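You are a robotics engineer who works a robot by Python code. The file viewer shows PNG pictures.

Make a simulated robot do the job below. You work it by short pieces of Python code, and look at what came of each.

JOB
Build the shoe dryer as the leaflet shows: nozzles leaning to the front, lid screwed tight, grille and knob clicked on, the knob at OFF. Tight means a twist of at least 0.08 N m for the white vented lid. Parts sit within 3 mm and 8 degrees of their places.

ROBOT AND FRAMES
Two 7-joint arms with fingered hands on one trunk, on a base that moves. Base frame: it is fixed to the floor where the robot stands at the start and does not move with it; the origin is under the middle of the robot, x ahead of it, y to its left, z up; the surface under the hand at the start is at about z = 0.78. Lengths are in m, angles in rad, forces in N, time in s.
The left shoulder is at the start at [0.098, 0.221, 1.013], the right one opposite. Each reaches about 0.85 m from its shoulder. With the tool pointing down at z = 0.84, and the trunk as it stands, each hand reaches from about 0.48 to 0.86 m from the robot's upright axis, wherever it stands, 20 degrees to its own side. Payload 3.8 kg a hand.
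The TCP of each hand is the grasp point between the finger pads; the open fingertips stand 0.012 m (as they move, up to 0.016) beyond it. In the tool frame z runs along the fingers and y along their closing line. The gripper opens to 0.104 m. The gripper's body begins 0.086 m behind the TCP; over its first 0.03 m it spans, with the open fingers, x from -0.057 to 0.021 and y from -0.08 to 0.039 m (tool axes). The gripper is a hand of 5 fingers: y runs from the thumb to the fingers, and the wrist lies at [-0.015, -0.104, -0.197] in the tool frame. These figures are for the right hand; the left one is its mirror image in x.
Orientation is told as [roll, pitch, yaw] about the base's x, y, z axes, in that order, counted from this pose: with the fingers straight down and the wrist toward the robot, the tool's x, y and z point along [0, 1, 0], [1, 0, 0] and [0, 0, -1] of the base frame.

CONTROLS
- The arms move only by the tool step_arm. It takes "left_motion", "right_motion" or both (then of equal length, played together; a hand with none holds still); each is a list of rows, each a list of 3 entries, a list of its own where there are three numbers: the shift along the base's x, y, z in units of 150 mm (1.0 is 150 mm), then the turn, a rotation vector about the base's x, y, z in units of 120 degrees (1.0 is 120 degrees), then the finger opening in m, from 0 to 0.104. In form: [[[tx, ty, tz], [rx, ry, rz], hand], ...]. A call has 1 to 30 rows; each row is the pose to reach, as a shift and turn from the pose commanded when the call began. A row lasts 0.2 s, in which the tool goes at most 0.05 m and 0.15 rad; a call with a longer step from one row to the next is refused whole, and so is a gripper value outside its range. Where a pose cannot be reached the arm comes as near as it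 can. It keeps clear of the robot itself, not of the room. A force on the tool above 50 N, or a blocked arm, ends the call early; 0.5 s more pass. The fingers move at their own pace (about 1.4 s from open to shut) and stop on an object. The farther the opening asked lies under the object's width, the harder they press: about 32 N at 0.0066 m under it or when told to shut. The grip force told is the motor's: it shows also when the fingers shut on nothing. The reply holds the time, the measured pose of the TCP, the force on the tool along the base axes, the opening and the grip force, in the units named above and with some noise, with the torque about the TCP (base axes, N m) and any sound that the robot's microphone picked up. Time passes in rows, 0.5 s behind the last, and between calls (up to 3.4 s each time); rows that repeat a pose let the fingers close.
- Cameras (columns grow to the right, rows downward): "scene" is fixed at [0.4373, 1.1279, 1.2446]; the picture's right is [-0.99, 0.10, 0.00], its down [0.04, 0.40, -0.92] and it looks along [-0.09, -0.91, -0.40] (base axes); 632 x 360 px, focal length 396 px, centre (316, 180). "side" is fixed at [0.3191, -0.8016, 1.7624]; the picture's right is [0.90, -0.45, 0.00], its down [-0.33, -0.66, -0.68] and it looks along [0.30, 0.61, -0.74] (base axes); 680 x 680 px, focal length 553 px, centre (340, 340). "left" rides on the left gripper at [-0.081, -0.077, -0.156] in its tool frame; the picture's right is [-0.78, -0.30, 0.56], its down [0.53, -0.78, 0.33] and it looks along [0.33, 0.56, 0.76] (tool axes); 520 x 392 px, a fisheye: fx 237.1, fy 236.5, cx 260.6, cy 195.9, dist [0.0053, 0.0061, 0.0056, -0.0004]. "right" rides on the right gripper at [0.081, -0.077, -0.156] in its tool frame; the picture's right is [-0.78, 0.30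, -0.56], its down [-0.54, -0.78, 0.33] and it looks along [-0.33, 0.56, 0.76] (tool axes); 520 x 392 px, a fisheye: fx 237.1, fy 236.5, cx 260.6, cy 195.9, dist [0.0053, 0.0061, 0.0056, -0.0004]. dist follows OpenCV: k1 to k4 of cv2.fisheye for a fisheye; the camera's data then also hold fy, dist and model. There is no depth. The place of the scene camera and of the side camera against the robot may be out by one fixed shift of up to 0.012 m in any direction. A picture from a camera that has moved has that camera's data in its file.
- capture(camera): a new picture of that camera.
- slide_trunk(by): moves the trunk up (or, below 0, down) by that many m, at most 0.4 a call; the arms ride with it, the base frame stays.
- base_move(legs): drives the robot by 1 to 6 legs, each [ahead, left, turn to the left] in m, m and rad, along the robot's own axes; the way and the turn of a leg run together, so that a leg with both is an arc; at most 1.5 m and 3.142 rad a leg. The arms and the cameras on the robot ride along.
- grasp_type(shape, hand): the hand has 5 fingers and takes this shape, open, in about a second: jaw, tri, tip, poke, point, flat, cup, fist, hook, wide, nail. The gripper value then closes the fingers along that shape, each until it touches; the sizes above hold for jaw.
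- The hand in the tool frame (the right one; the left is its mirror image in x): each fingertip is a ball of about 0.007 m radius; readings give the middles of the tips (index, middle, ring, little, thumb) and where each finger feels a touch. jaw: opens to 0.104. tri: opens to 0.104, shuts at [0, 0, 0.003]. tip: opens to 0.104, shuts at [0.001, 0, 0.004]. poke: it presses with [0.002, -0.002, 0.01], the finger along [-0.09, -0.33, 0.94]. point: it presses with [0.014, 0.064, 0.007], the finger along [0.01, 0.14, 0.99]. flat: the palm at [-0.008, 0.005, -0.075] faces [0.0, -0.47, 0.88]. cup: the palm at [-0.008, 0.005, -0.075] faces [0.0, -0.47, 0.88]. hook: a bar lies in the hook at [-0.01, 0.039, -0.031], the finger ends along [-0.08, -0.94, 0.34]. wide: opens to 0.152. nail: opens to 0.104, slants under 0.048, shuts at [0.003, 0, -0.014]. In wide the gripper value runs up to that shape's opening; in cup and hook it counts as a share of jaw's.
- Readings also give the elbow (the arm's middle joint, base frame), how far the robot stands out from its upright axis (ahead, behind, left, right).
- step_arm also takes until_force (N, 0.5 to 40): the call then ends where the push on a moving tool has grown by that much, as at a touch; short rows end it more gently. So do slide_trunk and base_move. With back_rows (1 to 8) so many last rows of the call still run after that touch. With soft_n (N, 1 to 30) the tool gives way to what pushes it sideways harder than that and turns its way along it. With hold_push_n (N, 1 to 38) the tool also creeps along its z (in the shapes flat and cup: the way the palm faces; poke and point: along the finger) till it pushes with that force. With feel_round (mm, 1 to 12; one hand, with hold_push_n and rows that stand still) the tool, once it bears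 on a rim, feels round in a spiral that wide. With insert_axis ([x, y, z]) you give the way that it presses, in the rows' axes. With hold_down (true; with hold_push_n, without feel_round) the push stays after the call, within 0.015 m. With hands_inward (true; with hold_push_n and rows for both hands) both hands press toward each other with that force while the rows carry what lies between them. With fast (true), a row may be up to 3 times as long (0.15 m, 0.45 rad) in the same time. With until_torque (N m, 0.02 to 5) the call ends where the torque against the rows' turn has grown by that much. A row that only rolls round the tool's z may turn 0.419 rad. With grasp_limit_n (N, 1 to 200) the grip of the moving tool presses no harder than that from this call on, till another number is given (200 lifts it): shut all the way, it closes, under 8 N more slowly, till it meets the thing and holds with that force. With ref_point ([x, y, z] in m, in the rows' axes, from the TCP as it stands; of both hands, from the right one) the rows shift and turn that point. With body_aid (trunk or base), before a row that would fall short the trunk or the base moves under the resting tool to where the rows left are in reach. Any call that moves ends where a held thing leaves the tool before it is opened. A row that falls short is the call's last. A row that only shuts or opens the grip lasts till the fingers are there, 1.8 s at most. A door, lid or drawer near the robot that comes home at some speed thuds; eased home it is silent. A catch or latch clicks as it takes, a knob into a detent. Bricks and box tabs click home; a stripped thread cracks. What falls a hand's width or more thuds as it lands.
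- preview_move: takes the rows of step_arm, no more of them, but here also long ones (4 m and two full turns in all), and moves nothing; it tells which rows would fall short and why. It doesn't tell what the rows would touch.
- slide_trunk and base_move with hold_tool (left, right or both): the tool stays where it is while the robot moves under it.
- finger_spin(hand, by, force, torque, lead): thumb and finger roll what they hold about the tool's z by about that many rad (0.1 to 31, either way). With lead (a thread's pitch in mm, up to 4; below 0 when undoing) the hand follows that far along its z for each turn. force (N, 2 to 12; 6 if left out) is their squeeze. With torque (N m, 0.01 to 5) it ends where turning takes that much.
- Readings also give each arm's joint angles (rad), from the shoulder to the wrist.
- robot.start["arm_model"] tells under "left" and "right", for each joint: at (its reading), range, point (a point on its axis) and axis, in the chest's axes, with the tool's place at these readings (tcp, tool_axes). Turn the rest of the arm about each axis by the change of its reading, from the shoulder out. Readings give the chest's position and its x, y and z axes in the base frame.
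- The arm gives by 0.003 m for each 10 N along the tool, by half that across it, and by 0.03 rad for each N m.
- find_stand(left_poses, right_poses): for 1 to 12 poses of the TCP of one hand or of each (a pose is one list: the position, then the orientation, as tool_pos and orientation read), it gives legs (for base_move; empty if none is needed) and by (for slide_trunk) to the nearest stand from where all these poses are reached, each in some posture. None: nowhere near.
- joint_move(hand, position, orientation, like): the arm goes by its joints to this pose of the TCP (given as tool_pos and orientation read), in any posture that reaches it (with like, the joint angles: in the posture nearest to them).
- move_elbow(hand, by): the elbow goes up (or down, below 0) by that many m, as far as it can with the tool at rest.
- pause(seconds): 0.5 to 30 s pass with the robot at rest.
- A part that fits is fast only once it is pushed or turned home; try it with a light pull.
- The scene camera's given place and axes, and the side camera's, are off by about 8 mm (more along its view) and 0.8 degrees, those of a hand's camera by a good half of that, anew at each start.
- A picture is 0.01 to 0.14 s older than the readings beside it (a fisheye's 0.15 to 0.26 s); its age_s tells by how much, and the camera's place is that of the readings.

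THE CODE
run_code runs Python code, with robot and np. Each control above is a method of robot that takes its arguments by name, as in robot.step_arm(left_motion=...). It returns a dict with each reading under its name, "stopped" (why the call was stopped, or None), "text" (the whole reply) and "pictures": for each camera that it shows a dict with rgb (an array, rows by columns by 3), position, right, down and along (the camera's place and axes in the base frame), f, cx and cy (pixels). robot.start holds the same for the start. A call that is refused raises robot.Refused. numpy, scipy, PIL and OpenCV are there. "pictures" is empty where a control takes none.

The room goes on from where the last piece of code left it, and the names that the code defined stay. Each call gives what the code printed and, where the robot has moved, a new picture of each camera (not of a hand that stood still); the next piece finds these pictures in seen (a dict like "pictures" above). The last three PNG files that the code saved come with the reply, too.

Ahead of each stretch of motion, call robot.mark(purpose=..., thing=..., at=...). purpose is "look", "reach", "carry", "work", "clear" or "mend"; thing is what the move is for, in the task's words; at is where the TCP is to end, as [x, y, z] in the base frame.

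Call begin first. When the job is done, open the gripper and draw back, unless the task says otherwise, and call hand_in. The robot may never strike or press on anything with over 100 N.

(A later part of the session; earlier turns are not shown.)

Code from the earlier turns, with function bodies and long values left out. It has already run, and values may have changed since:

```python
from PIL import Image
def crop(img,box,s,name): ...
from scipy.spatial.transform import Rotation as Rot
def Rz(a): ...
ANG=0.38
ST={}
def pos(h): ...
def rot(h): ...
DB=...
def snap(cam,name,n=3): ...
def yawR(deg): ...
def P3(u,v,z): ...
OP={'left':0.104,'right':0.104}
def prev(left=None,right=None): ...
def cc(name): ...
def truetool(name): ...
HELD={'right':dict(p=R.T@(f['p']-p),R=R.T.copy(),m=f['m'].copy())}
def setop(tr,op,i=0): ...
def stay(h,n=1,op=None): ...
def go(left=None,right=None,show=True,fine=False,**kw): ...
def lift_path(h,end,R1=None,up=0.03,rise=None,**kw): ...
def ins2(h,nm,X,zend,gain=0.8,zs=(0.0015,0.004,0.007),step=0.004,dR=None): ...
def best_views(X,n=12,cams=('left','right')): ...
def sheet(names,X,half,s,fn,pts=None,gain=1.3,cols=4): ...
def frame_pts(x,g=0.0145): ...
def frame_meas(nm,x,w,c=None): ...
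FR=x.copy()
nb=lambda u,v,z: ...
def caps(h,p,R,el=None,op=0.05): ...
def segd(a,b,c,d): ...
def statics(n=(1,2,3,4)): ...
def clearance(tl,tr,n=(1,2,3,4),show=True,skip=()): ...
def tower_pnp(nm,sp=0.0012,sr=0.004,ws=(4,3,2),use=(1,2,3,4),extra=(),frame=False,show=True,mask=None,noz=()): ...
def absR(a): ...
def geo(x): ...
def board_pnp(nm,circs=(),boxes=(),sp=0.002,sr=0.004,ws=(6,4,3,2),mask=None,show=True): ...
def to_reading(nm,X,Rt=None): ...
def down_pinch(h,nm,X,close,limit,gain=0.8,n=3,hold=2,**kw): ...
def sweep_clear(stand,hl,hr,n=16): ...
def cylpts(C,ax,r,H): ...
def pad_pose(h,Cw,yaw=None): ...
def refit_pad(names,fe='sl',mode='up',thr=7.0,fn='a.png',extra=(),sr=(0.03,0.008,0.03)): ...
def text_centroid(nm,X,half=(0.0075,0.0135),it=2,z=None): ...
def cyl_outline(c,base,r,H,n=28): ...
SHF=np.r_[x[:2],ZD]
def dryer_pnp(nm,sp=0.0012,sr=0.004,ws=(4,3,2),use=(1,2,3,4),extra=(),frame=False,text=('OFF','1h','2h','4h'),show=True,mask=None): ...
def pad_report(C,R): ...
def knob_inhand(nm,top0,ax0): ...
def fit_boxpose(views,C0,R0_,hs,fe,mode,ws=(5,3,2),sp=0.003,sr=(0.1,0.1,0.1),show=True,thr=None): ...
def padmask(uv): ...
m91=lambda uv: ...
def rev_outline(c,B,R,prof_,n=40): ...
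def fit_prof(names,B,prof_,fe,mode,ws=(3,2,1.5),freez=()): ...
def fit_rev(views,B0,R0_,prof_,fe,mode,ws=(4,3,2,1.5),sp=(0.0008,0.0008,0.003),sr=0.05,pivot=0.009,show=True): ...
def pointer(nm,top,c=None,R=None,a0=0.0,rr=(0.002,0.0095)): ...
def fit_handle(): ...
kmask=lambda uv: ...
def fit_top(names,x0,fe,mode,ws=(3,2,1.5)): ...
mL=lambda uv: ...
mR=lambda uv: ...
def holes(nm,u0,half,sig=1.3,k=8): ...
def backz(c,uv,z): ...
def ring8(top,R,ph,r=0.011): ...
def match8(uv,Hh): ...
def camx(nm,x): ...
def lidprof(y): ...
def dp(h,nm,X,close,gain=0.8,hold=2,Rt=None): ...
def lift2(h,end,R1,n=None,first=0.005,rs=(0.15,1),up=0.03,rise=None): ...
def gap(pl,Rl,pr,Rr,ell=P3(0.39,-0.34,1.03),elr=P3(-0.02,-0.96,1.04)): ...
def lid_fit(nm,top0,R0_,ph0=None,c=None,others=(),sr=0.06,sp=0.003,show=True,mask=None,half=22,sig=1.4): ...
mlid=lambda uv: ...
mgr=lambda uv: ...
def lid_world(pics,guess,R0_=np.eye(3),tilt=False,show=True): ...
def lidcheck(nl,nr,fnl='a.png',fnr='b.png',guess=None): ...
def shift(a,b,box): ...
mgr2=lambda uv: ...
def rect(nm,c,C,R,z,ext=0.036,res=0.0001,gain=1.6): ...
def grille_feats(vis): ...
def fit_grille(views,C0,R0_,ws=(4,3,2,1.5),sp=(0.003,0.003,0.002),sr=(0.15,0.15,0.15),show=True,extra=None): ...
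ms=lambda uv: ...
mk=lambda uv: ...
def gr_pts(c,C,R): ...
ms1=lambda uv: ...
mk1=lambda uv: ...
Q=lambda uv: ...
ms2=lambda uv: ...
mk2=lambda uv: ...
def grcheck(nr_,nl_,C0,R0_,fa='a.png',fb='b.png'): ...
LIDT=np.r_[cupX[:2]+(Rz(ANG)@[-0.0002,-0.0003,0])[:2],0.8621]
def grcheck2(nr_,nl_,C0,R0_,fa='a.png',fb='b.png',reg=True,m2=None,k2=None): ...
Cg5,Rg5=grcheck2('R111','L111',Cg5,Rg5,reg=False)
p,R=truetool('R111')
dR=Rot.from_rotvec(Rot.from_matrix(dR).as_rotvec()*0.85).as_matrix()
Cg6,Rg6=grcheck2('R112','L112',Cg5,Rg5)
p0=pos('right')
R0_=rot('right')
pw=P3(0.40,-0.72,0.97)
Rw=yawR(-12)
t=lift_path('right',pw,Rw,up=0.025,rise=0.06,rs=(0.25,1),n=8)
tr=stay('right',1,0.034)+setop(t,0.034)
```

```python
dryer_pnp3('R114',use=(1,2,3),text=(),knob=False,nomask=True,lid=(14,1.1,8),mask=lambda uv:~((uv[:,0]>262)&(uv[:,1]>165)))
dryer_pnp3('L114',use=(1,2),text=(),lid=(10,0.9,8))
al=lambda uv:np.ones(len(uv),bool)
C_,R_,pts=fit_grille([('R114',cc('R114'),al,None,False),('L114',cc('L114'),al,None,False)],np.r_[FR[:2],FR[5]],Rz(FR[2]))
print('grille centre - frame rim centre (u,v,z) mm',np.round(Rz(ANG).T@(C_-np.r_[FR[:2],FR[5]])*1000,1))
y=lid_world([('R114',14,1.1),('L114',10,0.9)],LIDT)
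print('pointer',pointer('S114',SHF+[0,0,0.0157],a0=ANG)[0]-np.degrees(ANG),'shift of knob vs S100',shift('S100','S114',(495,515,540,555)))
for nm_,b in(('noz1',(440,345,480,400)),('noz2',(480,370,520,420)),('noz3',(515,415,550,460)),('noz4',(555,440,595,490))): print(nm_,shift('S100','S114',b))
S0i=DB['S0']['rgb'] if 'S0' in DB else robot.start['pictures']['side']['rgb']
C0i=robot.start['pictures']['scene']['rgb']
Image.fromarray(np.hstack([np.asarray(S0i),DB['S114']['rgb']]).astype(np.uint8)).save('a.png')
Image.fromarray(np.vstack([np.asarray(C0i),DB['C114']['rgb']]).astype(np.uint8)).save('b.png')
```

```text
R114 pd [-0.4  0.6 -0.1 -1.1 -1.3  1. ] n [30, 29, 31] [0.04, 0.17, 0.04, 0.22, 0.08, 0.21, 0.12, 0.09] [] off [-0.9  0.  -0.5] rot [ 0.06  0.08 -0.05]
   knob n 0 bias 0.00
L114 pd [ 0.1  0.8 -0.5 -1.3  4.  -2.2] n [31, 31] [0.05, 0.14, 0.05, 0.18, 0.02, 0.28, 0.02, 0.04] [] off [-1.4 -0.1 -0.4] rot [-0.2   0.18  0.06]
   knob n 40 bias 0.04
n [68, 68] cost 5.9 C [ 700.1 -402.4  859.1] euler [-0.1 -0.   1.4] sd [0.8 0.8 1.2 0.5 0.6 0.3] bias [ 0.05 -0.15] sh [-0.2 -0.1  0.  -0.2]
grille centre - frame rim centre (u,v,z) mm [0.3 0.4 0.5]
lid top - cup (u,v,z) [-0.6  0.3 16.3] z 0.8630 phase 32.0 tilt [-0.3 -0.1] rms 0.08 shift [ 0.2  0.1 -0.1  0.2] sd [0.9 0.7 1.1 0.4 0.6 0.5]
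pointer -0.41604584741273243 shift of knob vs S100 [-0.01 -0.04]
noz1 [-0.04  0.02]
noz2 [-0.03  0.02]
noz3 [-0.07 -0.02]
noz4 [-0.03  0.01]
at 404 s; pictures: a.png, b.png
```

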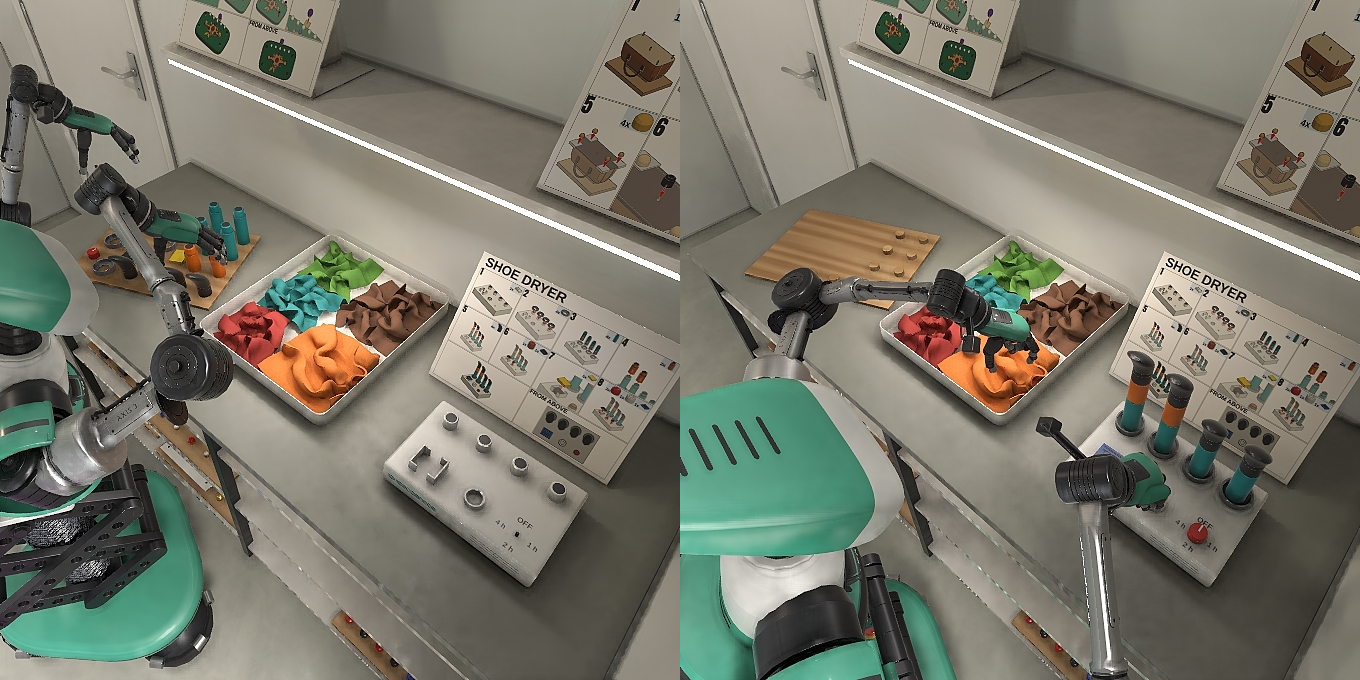

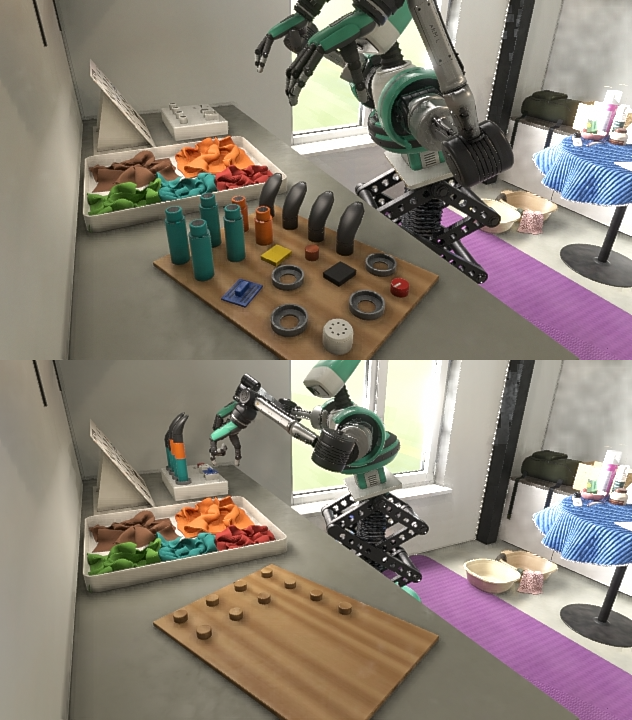

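Request:
hand_in()

```text
Handed in.
```

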